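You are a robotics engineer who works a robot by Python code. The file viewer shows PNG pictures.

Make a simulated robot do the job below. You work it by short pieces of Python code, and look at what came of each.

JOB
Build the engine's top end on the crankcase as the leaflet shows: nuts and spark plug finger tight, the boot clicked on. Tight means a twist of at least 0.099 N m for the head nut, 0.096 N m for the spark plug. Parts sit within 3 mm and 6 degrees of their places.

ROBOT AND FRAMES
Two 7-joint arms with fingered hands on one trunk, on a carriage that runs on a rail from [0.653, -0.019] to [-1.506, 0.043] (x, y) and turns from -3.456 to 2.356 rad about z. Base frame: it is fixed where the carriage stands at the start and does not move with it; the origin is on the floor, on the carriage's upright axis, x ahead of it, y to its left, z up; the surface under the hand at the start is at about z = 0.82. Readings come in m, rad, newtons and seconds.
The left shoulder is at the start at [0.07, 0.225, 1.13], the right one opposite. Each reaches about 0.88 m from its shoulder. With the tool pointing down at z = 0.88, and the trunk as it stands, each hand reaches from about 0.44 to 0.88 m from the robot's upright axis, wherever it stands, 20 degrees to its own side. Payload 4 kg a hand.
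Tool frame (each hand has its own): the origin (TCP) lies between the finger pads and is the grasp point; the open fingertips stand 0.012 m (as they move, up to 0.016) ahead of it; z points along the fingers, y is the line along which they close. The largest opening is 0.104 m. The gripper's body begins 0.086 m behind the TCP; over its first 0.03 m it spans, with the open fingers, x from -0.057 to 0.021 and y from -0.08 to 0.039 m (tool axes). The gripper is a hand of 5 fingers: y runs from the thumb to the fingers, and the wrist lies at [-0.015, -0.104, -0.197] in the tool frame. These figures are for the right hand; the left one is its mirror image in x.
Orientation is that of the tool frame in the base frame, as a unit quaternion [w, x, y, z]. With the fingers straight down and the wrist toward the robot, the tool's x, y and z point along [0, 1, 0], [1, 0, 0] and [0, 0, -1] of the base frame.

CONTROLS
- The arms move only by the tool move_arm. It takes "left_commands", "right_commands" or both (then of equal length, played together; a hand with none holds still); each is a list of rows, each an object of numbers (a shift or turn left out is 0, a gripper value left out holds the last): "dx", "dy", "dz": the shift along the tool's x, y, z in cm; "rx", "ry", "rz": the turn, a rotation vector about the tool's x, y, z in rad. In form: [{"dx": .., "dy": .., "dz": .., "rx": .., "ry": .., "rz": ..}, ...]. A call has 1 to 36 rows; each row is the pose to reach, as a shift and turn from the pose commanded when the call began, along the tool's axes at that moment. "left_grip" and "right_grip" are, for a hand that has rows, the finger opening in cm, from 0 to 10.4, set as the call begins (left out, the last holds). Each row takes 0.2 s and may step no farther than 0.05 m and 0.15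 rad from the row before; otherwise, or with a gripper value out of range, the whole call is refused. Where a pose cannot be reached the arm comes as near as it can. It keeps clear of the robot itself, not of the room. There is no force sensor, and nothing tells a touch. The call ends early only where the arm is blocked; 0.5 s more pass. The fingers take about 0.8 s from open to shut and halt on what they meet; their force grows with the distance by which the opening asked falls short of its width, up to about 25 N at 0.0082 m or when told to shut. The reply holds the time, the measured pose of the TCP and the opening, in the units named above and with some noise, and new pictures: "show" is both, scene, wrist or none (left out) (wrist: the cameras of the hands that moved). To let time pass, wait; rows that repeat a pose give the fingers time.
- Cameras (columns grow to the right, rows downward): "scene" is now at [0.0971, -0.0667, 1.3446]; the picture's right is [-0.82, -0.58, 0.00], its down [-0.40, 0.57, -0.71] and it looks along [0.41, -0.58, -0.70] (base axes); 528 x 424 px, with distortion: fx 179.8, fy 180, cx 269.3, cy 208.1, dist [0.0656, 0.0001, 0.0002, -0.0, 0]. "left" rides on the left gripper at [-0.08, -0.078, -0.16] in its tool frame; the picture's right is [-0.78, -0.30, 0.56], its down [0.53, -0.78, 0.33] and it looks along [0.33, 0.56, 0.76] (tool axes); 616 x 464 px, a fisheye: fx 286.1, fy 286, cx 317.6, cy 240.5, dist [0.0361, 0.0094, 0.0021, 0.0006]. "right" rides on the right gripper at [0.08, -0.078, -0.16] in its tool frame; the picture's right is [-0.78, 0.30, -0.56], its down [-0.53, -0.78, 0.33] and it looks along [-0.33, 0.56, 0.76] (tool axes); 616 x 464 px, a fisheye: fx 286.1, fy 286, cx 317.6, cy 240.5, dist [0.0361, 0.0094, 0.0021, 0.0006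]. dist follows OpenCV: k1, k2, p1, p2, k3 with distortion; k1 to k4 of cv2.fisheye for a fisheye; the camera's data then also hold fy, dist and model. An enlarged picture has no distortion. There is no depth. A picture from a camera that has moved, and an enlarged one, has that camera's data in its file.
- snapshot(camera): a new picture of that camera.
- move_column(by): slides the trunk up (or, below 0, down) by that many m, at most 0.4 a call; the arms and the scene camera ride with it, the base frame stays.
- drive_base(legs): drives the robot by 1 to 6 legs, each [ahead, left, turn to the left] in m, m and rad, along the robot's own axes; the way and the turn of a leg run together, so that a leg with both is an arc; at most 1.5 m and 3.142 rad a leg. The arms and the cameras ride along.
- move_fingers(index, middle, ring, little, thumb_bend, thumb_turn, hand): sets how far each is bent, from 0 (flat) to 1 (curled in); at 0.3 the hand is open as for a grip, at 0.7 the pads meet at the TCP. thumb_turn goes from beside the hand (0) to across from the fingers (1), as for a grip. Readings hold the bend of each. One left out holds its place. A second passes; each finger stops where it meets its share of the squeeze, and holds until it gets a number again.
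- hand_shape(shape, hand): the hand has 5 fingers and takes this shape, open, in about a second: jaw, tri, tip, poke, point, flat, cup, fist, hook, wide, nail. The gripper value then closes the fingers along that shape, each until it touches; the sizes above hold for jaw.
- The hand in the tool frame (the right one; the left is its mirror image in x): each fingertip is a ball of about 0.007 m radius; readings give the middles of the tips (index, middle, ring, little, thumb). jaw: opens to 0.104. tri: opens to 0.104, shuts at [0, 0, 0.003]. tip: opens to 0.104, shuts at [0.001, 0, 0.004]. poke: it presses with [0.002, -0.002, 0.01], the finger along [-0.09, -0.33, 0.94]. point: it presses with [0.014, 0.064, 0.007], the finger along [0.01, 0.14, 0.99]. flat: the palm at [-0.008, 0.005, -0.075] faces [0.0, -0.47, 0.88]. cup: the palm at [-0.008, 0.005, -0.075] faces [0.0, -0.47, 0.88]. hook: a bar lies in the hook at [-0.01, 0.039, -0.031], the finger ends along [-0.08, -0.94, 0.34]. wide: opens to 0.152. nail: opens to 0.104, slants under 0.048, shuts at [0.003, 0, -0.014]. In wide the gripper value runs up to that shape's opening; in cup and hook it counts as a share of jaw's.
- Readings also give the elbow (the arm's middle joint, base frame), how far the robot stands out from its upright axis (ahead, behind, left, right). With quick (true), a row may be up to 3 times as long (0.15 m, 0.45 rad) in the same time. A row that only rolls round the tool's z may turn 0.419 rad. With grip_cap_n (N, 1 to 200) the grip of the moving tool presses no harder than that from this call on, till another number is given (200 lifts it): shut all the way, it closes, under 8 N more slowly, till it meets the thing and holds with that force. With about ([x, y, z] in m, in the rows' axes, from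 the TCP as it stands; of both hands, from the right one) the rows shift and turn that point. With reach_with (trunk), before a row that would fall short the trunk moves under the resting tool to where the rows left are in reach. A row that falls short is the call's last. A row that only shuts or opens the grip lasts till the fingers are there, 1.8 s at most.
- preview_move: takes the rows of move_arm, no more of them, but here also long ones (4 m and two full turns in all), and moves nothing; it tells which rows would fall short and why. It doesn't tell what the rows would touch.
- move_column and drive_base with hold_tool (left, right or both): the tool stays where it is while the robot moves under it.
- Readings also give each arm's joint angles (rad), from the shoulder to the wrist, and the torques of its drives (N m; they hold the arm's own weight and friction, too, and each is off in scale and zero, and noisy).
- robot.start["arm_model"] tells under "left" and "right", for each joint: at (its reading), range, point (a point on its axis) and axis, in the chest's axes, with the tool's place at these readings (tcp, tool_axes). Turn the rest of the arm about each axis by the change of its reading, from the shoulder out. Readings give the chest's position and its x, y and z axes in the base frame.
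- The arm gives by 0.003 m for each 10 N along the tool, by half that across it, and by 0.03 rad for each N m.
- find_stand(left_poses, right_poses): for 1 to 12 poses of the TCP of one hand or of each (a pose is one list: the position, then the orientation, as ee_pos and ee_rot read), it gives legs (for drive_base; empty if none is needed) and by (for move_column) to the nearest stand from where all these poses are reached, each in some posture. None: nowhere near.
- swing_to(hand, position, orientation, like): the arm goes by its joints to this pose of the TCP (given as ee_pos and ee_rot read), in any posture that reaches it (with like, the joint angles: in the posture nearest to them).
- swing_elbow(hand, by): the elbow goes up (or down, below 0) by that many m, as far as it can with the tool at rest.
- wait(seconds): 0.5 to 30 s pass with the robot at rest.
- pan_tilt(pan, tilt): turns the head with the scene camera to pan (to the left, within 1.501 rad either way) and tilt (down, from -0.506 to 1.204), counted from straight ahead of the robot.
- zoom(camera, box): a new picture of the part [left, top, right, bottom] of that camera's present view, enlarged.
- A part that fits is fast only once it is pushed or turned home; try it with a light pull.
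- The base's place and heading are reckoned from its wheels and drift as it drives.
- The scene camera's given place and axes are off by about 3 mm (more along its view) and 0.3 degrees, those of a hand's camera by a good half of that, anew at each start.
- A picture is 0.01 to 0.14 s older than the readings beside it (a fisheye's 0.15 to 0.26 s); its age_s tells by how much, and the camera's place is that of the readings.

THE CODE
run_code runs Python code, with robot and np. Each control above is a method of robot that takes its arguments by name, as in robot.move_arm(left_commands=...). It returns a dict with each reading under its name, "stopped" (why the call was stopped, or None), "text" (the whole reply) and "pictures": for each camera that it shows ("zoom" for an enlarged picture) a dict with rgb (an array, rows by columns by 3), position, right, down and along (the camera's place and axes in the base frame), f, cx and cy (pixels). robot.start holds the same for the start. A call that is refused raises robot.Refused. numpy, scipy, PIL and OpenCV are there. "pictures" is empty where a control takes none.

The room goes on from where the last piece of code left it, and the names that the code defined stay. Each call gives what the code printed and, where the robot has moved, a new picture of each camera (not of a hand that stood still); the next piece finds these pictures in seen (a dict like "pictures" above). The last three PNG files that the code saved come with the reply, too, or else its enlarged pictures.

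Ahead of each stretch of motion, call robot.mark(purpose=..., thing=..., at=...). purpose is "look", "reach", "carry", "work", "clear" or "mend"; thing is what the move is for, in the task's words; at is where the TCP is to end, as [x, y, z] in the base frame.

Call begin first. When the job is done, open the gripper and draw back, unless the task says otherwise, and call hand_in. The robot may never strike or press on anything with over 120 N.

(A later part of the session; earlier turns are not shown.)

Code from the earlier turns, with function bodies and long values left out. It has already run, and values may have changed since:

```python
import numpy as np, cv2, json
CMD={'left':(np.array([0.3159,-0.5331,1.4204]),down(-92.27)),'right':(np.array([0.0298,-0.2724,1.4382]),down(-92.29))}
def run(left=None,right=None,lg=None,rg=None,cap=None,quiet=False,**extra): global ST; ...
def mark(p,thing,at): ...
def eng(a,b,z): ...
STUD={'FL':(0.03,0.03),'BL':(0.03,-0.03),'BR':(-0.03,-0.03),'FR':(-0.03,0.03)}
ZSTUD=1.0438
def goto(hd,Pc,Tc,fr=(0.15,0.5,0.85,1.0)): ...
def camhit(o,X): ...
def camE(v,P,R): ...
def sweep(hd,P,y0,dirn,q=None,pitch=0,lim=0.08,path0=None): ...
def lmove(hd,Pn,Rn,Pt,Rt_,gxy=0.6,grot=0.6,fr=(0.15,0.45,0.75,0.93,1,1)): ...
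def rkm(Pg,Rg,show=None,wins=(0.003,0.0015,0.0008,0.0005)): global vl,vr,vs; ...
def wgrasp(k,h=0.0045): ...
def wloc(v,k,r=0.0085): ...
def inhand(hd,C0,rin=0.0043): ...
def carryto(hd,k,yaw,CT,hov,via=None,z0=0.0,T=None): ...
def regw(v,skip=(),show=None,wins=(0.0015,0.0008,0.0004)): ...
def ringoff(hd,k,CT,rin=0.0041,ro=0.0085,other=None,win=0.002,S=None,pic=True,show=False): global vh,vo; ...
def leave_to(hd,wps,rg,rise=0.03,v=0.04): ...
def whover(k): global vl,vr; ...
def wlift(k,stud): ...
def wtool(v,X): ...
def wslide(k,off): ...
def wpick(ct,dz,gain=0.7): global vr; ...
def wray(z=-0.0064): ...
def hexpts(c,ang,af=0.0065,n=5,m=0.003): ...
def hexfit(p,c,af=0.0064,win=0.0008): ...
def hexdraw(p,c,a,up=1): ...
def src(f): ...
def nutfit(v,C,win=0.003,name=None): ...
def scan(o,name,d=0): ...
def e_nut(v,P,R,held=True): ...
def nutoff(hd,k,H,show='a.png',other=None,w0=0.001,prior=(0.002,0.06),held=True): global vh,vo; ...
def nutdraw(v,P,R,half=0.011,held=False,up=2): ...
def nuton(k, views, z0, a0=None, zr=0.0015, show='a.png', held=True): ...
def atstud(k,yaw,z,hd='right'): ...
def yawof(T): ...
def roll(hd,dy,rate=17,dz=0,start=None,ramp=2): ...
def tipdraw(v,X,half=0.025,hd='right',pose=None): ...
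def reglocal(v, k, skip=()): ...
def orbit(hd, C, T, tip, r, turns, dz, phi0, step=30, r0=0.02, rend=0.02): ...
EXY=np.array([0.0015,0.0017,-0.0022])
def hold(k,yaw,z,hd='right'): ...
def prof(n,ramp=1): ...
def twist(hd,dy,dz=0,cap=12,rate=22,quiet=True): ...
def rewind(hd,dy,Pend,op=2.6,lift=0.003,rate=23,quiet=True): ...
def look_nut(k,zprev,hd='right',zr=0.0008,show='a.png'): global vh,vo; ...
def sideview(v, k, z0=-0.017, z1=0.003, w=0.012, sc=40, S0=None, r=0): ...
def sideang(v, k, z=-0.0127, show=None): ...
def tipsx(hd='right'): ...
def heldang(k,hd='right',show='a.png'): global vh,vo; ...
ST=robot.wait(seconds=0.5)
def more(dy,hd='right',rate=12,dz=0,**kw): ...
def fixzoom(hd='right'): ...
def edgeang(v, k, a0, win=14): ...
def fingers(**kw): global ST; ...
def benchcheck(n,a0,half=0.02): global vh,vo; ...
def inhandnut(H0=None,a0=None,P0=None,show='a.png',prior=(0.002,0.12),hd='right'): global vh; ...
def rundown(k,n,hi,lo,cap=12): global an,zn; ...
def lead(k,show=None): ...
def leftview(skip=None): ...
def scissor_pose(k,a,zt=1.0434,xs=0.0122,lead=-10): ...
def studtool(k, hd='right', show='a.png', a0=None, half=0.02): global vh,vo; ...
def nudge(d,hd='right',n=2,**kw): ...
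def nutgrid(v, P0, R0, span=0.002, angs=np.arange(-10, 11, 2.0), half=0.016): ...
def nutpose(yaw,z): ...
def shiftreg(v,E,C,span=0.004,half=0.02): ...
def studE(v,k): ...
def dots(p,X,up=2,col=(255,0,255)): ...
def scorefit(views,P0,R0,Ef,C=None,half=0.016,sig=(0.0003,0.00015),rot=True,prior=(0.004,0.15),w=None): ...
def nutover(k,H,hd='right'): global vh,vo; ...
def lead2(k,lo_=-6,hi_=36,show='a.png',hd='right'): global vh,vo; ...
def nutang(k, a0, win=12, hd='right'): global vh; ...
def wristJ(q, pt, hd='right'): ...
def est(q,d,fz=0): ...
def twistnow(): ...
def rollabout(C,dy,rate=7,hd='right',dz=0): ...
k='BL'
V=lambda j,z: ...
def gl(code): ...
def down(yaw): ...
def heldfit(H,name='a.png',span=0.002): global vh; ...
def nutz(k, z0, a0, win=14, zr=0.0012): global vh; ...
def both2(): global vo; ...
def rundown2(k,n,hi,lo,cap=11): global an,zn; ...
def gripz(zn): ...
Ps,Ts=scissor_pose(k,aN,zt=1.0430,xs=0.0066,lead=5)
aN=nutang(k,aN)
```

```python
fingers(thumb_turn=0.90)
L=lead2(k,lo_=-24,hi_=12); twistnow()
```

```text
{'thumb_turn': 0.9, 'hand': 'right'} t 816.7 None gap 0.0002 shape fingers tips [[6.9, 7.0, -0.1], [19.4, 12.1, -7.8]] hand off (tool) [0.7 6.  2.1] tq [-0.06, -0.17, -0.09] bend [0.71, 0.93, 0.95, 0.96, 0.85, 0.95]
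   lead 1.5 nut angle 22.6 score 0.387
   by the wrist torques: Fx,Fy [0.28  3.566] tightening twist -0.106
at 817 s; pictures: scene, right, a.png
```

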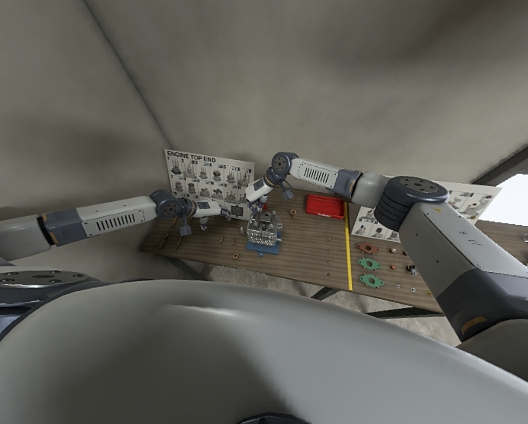

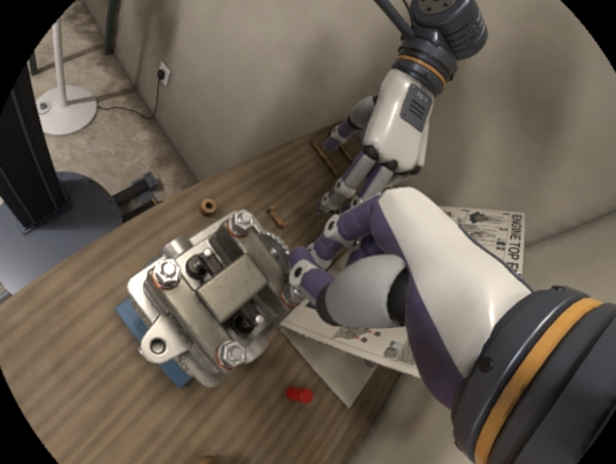

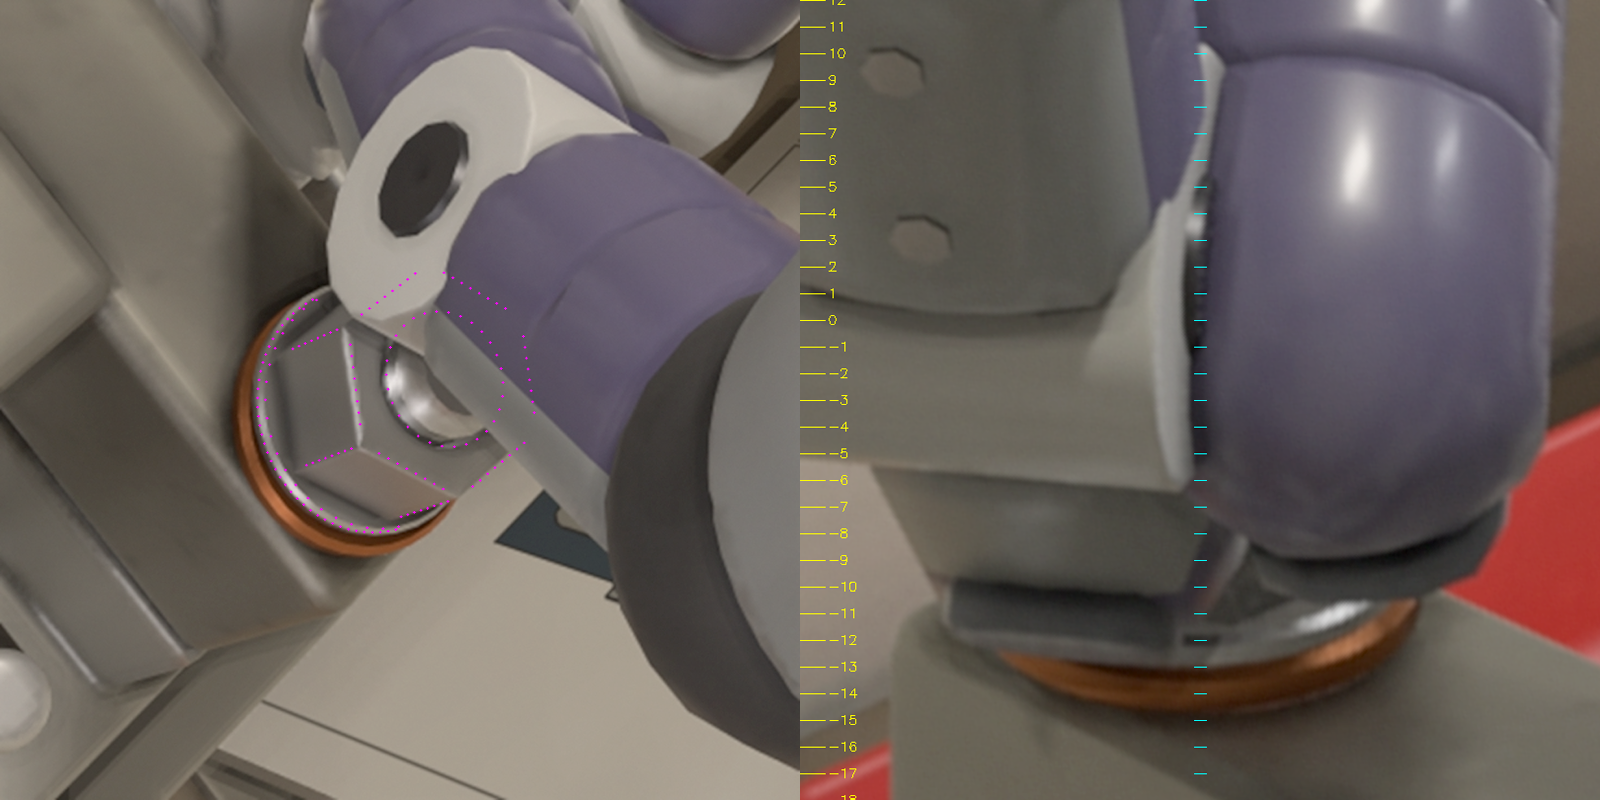

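```python
fingers(index=0.58,thumb_bend=0.56,thumb_turn=0.84)
aN=nutang(k,22.6)
c=studtool(k,a0=aN); print(tipsx())
```

```text
{'index': 0.58, 'thumb_bend': 0.56, 'thumb_turn': 0.84, 'hand': 'right'} t 818.1 None gap 0.0377 shape fingers tips [[5.6, 21.8, 1.2], [20.8, -28.5, 1.7]] hand off (tool) [0.6 0.  4. ] tq [0.46, 0.24, 0.09] bend [0.6, 0.93, 0.95, 0.96, 0.56, 0.88]
   nut angle 24.4 score 0.426
   nut in tool [ 8.2 -0.7  2. ] lead 3.3 index: along flat 3.8 out 22.3 | thumb: along flat 14.2 out 27.0 score 0.4
[[5.6, 21.8, 1.2], [20.8, -28.5, 1.7]]
at 818 s; pictures: scene, right, a.png
```

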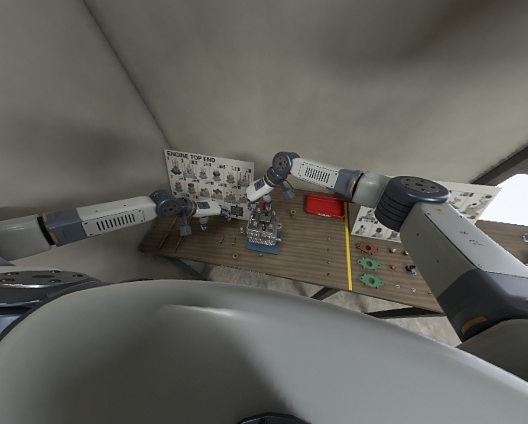

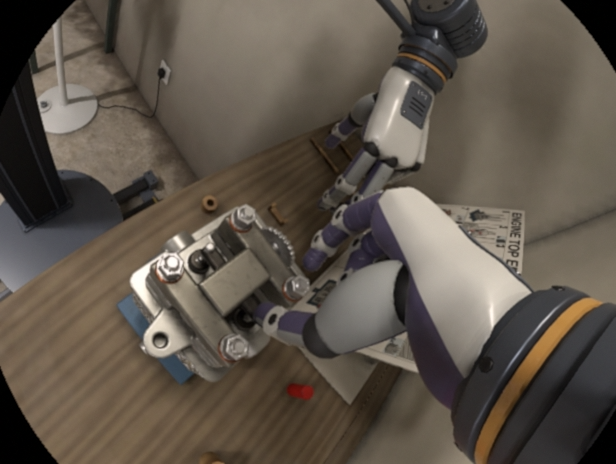

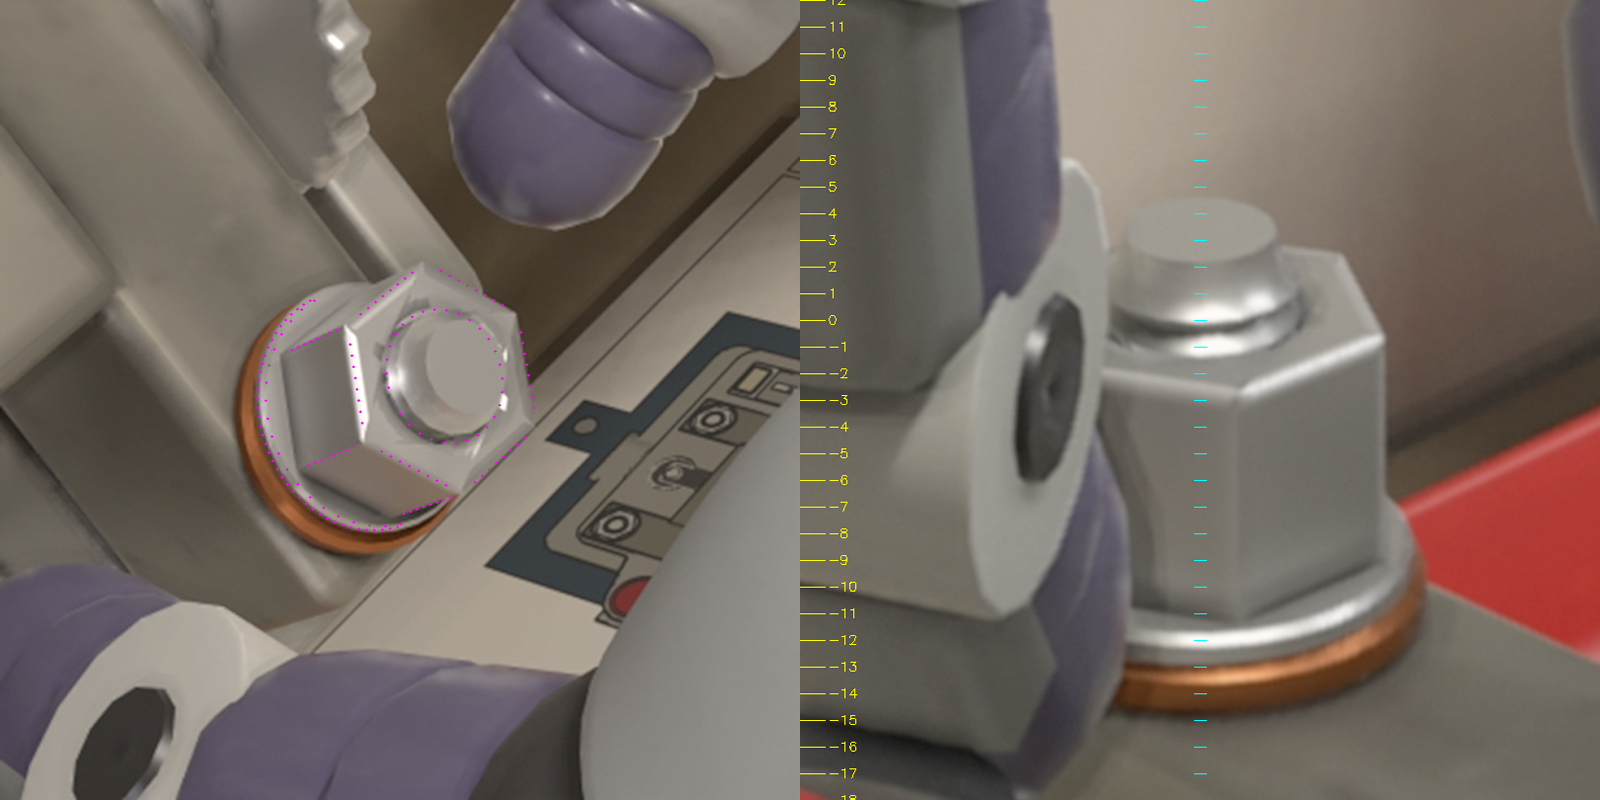

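```python
fingers(index=0.61,thumb_bend=0.61,thumb_turn=0.942)
c=studtool(k,a0=aN,show=None)
P_,T_=CMD['right']; T2=down(aN-5); Cn=P_+T_@np.r_[c[:2],0]; P2=Cn-T2@np.array([0.0074,0.0,0])
print(np.round(T_.T@(P2-P_)*1000,2))
run(right=goto('right',P2,T2,fr=(.5,1)),cap=20,quiet=True)
c=studtool(k,a0=aN); print(tipsx())
```

```text
{'index': 0.61, 'thumb_bend': 0.61, 'thumb_turn': 0.942, 'hand': 'right'} t 819.0 None gap 0.0242 shape fingers tips [[6.1, 18.2, 4.0], [8.1, -20.8, 2.9]] hand off (tool) [0.7 0.4 3.9] tq [0.49, 0.28, 0.07] bend [0.61, 0.93, 0.95, 0.96, 0.6, 0.97]
   nut in tool [ 8.3 -0.7  2.2] lead 3.3 index: along flat 3.3 out 18.8 | thumb: along flat 1.0 out 20.0 score 0.39
[ 0.9  -0.96  0.  ]
   nut in tool [7.7 0.3 3.1] lead 4.9 index: along flat 3.1 out 17.7 | thumb: along flat 2.2 out 21.0 score 0.37
[[6.1, 18.2, 4.0], [8.1, -20.8, 2.9]]
at 820 s; pictures: scene, right, a.png
```

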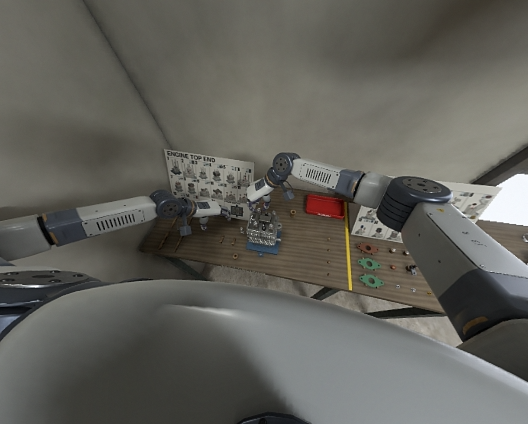

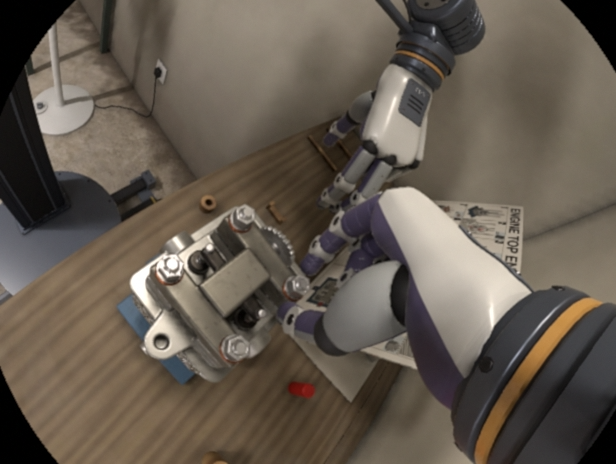

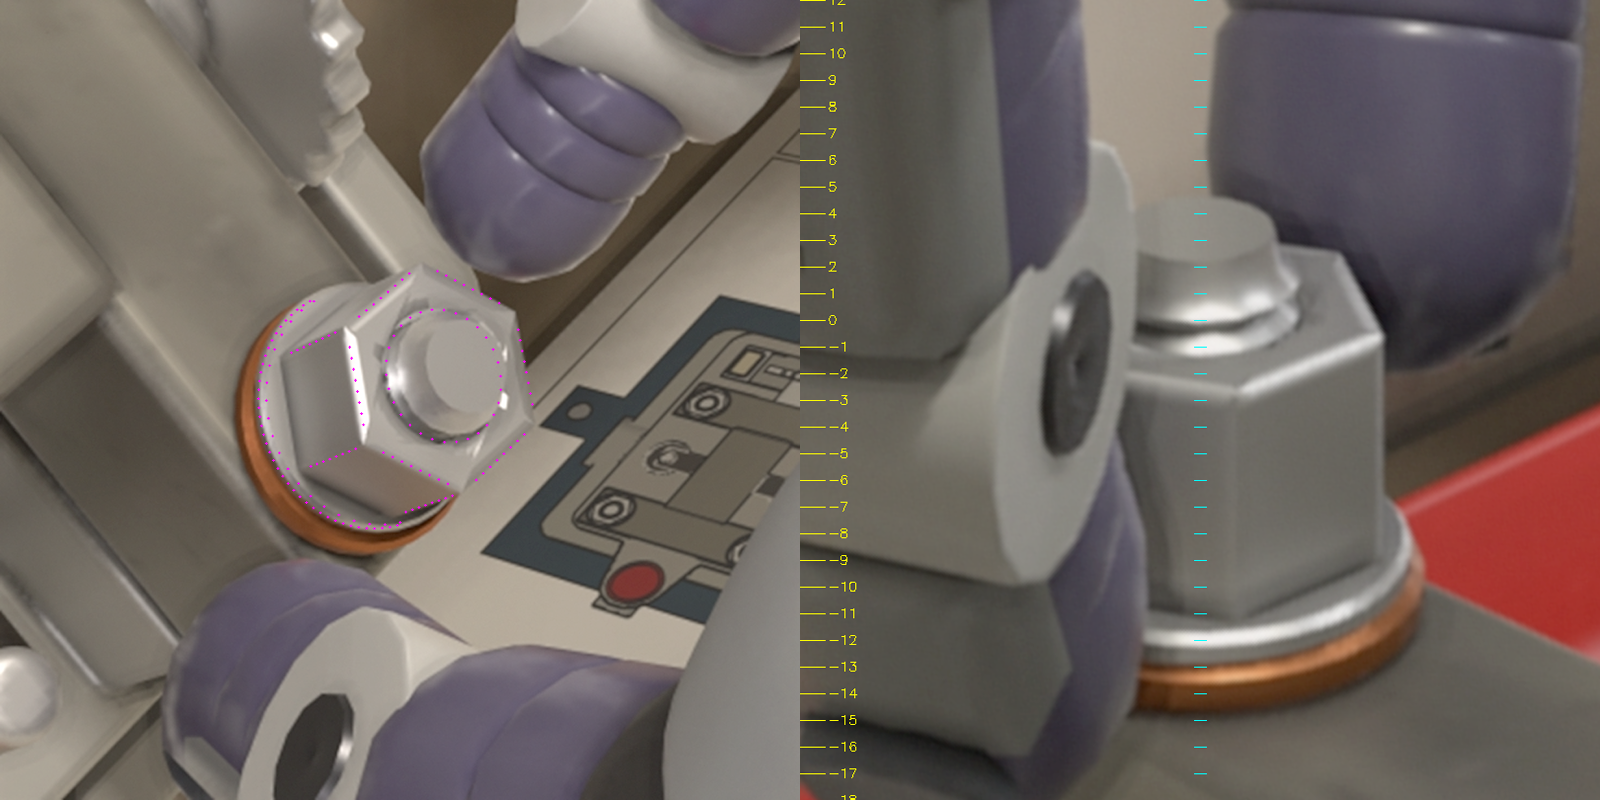

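```python
TQ0=np.array(ST['right_joint torques'][4:])
fingers(index=0.78,thumb_bend=0.78)
L=lead2(k,lo_=-24,hi_=12); twistnow(); c=studtool(k,a0=aN,show=None)
```

```text
{'index': 0.78, 'thumb_bend': 0.78, 'hand': 'right'} t 820.9 None gap 0.0076 shape fingers tips [[8.4, 15.4, 3.7], [9.4, -7.4, 2.6]] hand off (tool) [-2.  -1.6  4. ] tq [1.07, 0.54, 0.22] bend [0.65, 0.93, 0.95, 0.96, 0.68, 0.98]
   lead 2.2 nut angle 21.7 score 0.289
   by the wrist torques: Fx,Fy [-0.94  -3.505] tightening twist -0.035
   nut in tool [7.8 3.4 3.3] lead 4.9 index: along flat 0.4 out 12.0 | thumb: along flat 2.5 out 10.7 score 0.28
at 821 s; pictures: scene, right, a.png
```

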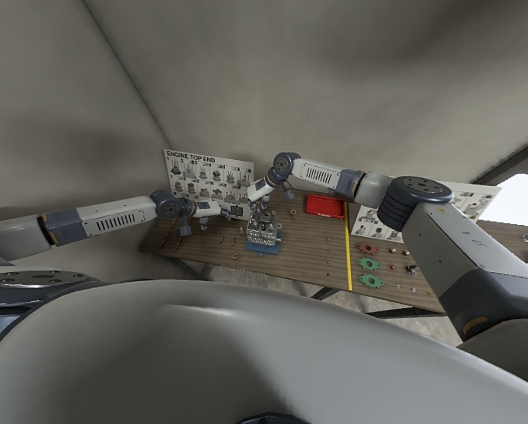

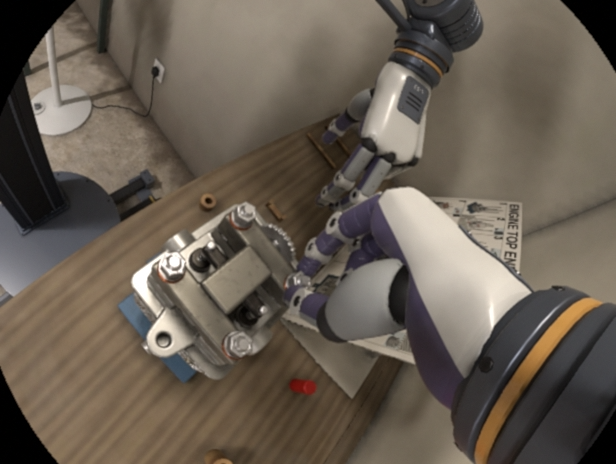

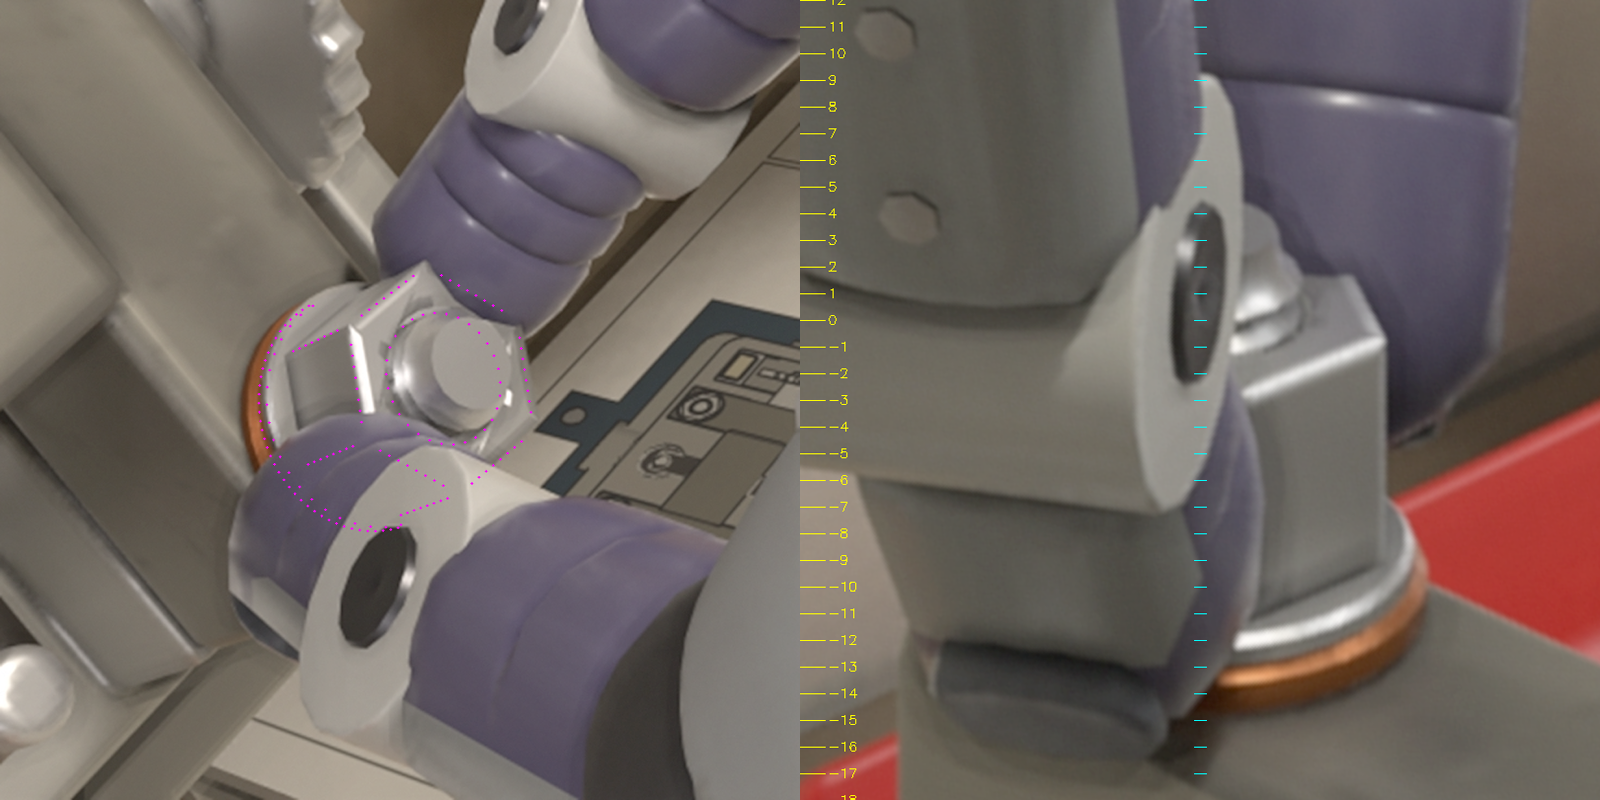

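```python
rollabout(eng(*STUD[k],ZSTUD),-8,rate=8)
fingers(thumb_turn=0.80)
L=lead2(k,lo_=-12,hi_=24); twistnow(); c=studtool(k,a0=aN,show=None)
```

```text
yaw 11.4 t 821.5 gap 0.0076 tips [[8.4, 15.4, 3.7], [9.4, -7.4, 2.6]] hand off (tool) [-0.7 -2.1  3.3] tq [0.92, 0.73, 0.3] bend [0.65, 0.93, 0.95, 0.96, 0.68, 0.98]
{'thumb_turn': 0.8, 'hand': 'right'} t 822.5 None gap 0.0067 shape fingers tips [[7.0, 8.5, 1.0], [24.6, 13.5, -9.9]] hand off (tool) [1.9 5.1 2.3] tq [-0.04, -0.27, 0.03] bend [0.71, 0.93, 0.95, 0.96, 0.84, 0.88]
   lead -1.5 nut angle 10.0 score 0.393
   by the wrist torques: Fx,Fy [-0.156  4.094] tightening twist -0.063
   nut in tool [ 6.4 -3.7  2.5] lead 12.8 index: along flat 2.1 out 12.0 | thumb: along flat 13.9 out -20.8 score 0.31
at 823 s; pictures: scene, right, a.png
```

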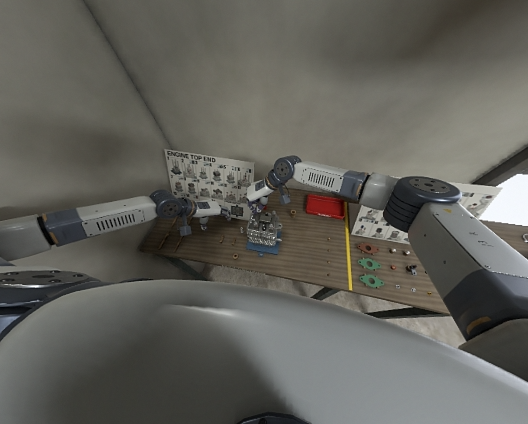

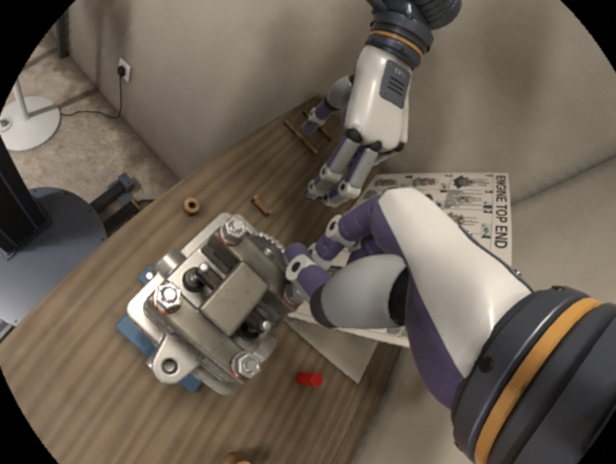

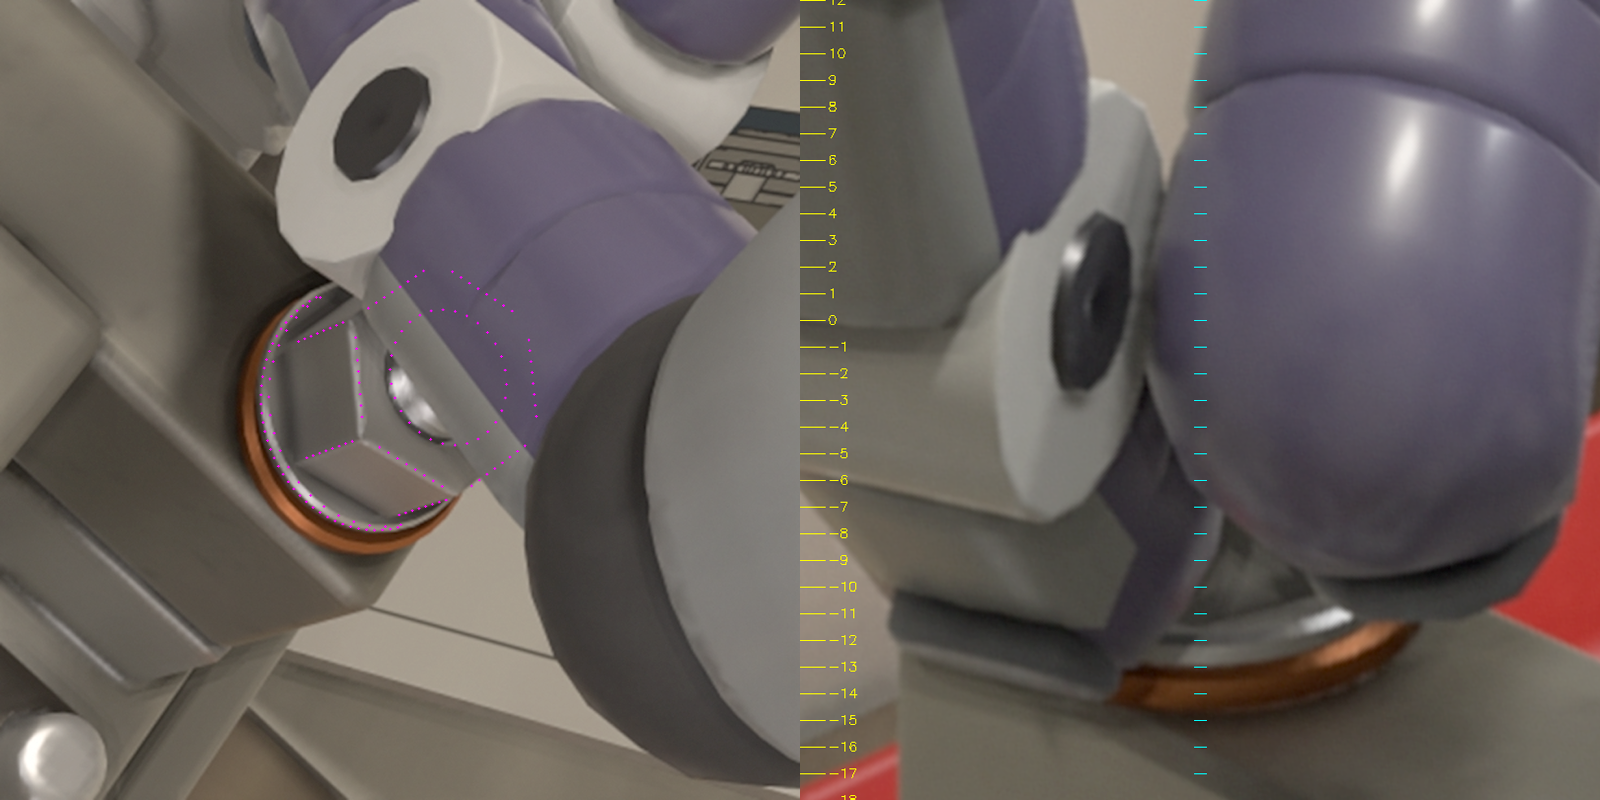

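```python
def reset_tips(a0,xs=0.0076,lead=5,cap=20,show='a.png'):
    global aN,c
    fingers(index=0.58,thumb_bend=0.56,thumb_turn=0.84)
    aN=nutang(k,a0); c=studtool(k,a0=aN,show=None)
    fingers(index=0.61,thumb_bend=0.61,thumb_turn=0.942)
    P_,T_=CMD['right']; T2=down(aN-lead); Cn=P_+T_@np.r_[c[:2],0]; P2=Cn-T2@np.array([xs,0.0,0])
    print(np.round(T_.T@(P2-P_)*1000,2))
    run(right=goto('right',P2,T2,fr=(.5,1)),cap=cap,quiet=True)
    c=studtool(k,a0=aN,show=show); print(tipsx())
reset_tips(10.)
```

```text
{'index': 0.58, 'thumb_bend': 0.56, 'thumb_turn': 0.84, 'hand': 'right'} t 823.8 None gap 0.0386 shape fingers tips [[5.9, 23.2, 3.0], [21.9, -27.7, 2.0]] hand off (tool) [0.7 1.5 3.3] tq [0.36, 0.45, 0.02] bend [0.57, 0.93, 0.95, 0.96, 0.57, 0.88]
   nut angle 11.9 score 0.418
   nut in tool [ 7.2 -0.5  1.5] lead 0.4 index: along flat 1.5 out 23.7 | thumb: along flat 14.9 out 27.1 score 0.39
{'index': 0.61, 'thumb_bend': 0.61, 'thumb_turn': 0.942, 'hand': 'right'} t 824.7 None gap 0.0249 shape fingers tips [[6.1, 19.0, 2.6], [8.0, -21.8, 2.6]] hand off (tool) [0.5 1.7 3.4] tq [0.42, 0.41, 0.06] bend [0.61, 0.93, 0.95, 0.96, 0.6, 0.97]
[-0.35 -1.09  0.  ]
   nut in tool [6.8 0.4 3. ] lead 4.9 index: along flat 2.3 out 18.4 | thumb: along flat 3.1 out 22.0 score 0.38
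[[6.1, 19.0, 2.6], [8.0, -21.8, 2.6]]
at 825 s; pictures: scene, right, a.png
```

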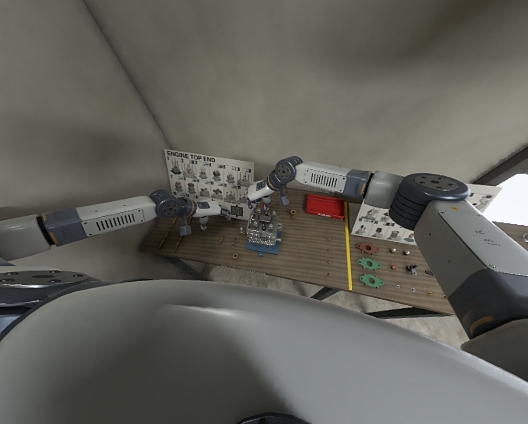

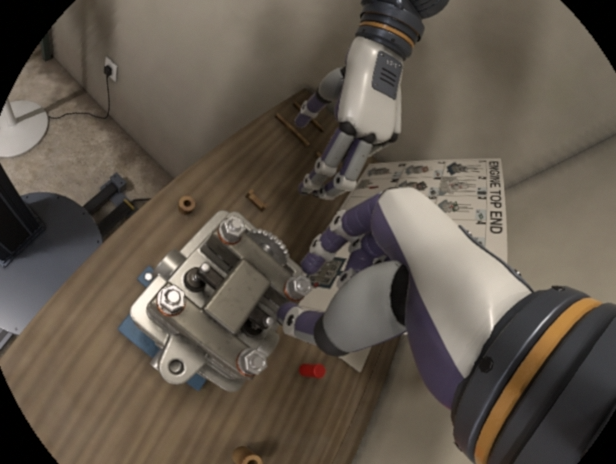

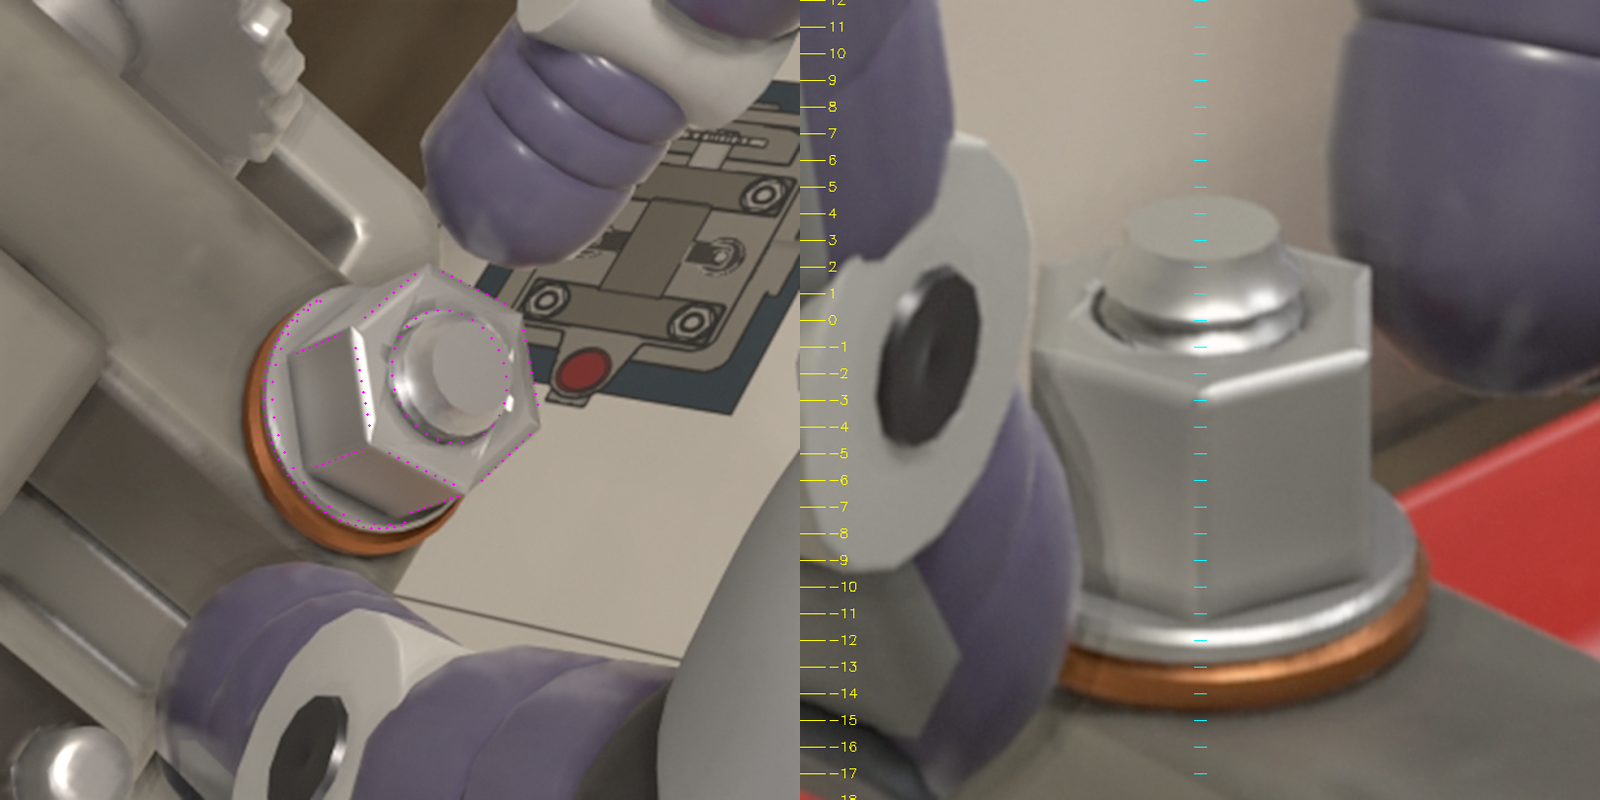

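```python
TQ0=np.array(ST['right_joint torques'][4:])
fingers(index=0.78,thumb_bend=0.78)
rollabout(eng(*STUD[k],ZSTUD),-11,rate=11)
L=lead2(k,lo_=-6,hi_=24); twistnow(); c=studtool(k,a0=yawof(CMD['right'][1])+L,show=None)
```

```text
{'index': 0.78, 'thumb_bend': 0.78, 'hand': 'right'} t 826.6 None gap 0.0071 shape fingers tips [[9.3, 13.9, 3.4], [10.5, -8.1, 1.5]] hand off (tool) [-1.  -0.7  3. ] tq [0.86, 0.68, 0.23] bend [0.66, 0.93, 0.95, 0.96, 0.68, 0.97]
yaw -4.1 t 827.3 gap 0.0077 tips [[8.8, 14.9, 2.9], [9.0, -7.7, 2.1]] hand off (tool) [-0.4 -1.6  3.8] tq [0.6, 1.25, 0.39] bend [0.65, 0.93, 0.95, 0.96, 0.68, 0.98]
   lead 9.0 nut angle 5.1 score 0.281
   by the wrist torques: Fx,Fy [-0.146 -3.67 ] tightening twist 0.247
   nut in tool [8.9 2.9 2.3] lead 8.8 index: along flat 2.0 out 11.8 | thumb: along flat 1.7 out 10.5 score 0.29
at 827 s; pictures: scene, right, a.png
```

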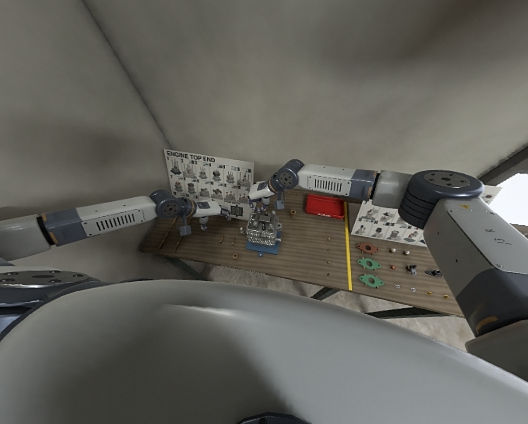

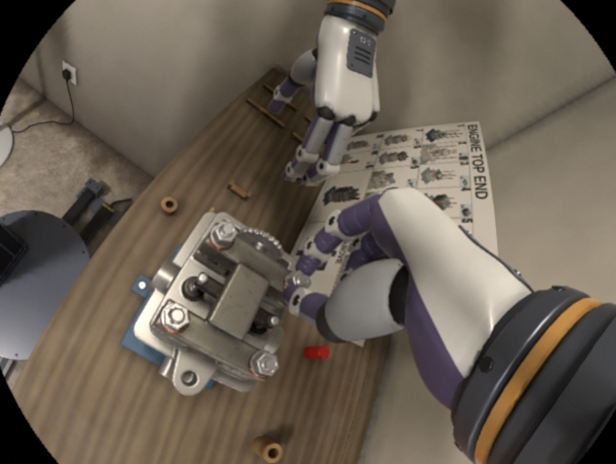

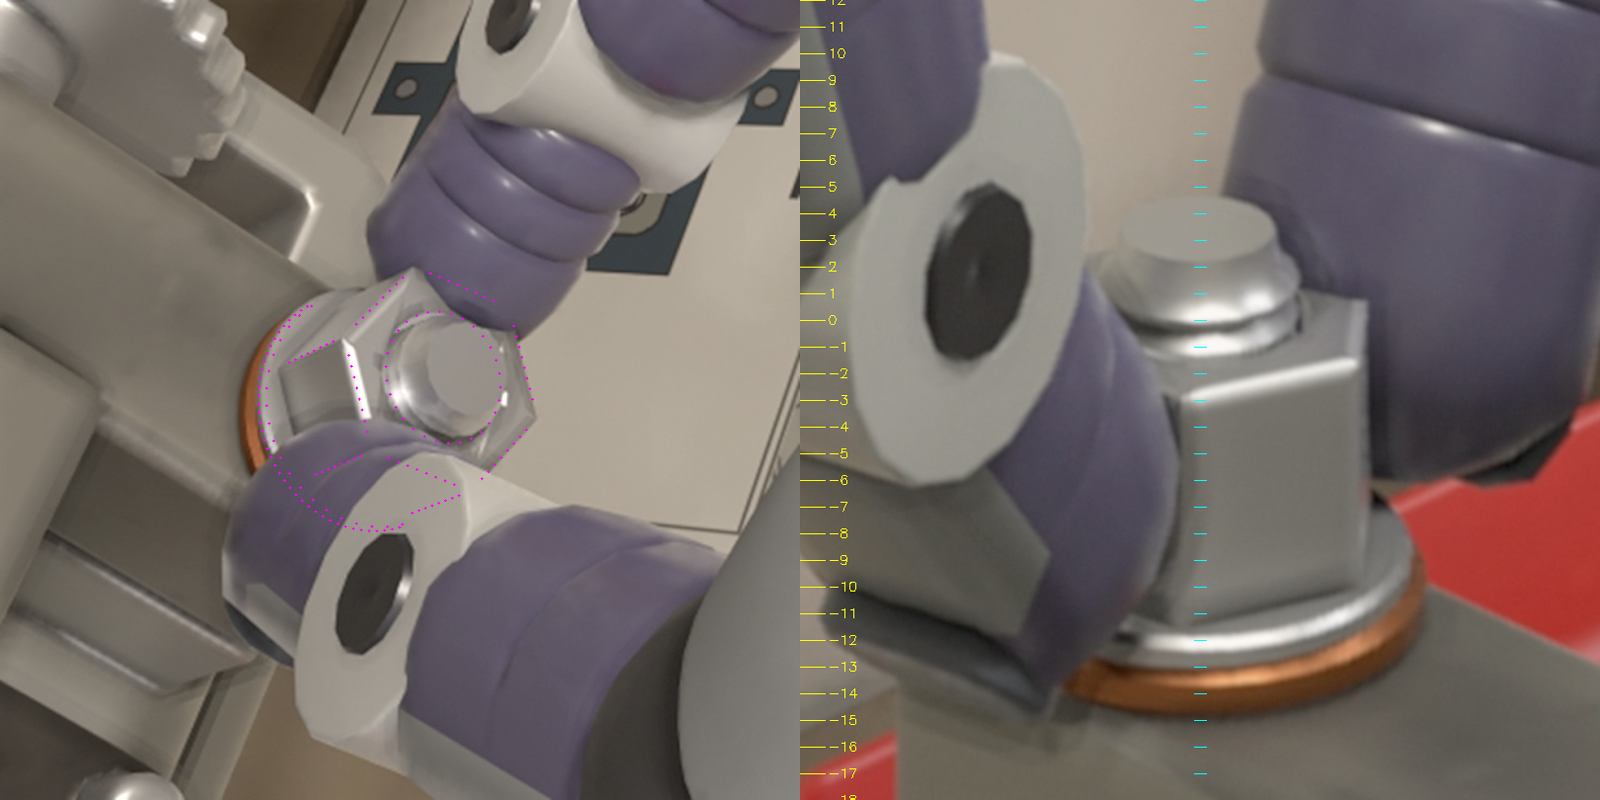

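```python
rollabout(eng(*STUD[k],ZSTUD),-12,rate=12)
L=lead2(k,lo_=0,hi_=30); twistnow(); c=studtool(k,a0=yawof(CMD['right'][1])+L,show=None)
```

```text
yaw -16.1 t 827.9 gap 0.0079 tips [[10.4, 14.8, 2.5], [7.7, -9.1, 1.0]] hand off (tool) [ 0.4 -1.4  2.5] tq [0.18, 1.41, 0.36] bend [0.65, 0.93, 0.95, 0.96, 0.68, 0.98]
   lead 18.8 nut angle 3.0 score 0.284
   by the wrist torques: Fx,Fy [ 1.342 -4.6  ] tightening twist 0.254
   nut in tool [8.5 3.4 2.9] lead 18.4 index: along flat 1.8 out 11.5 | thumb: along flat 3.2 out 12.1 score 0.29
at 828 s; pictures: scene, right, a.png
```

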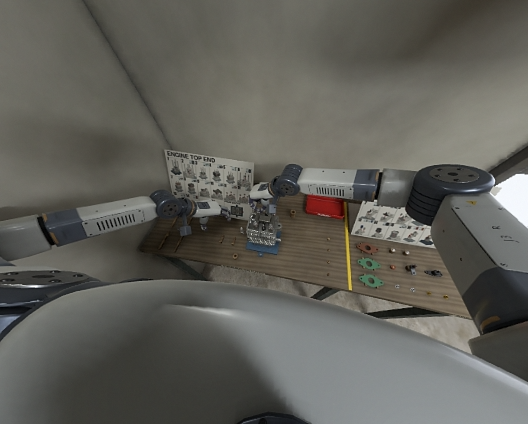

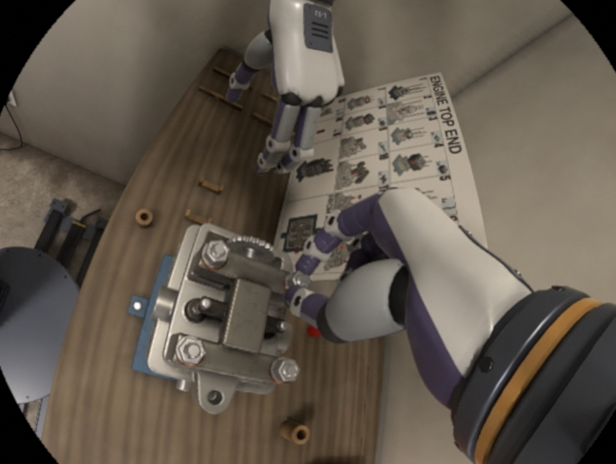

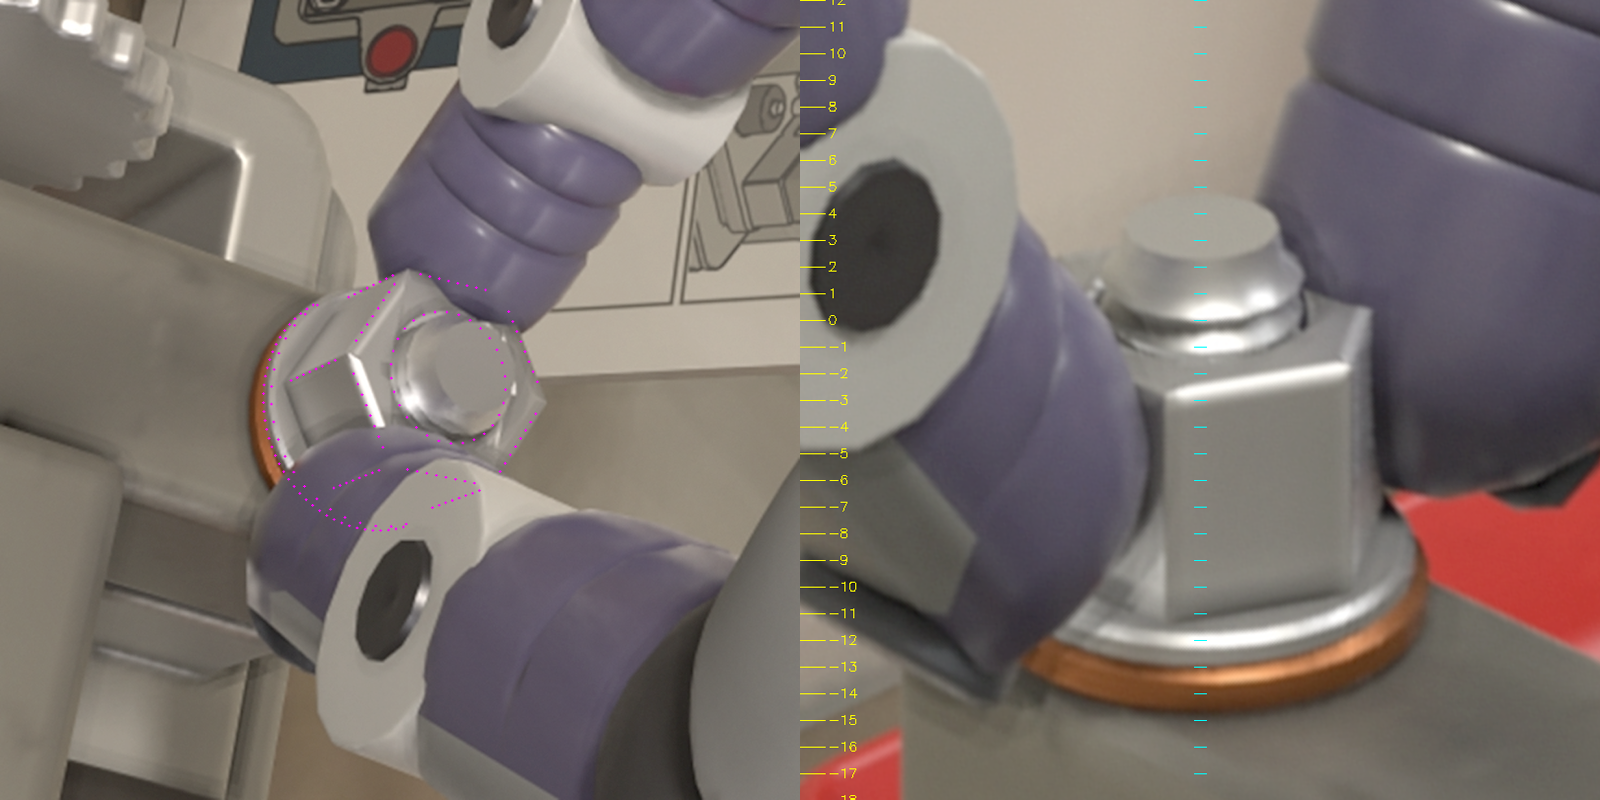

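```python
fingers(thumb_turn=0.80)
L=lead2(k,lo_=-6,hi_=30); twistnow()
```

```text
{'thumb_turn': 0.8, 'hand': 'right'} t 829.2 None gap 0.0052 shape fingers tips [[9.3, 7.9, 1.8], [27.4, 13.2, -9.1]] hand off (tool) [2.2 5.4 4.1] tq [-0.04, -0.23, 0.03] bend [0.71, 0.93, 0.95, 0.96, 0.84, 0.89]
   lead 16.5 nut angle 0.7 score 0.36
   by the wrist torques: Fx,Fy [2.284 3.568] tightening twist 0.071
at 829 s; pictures: scene, right, a.png
```

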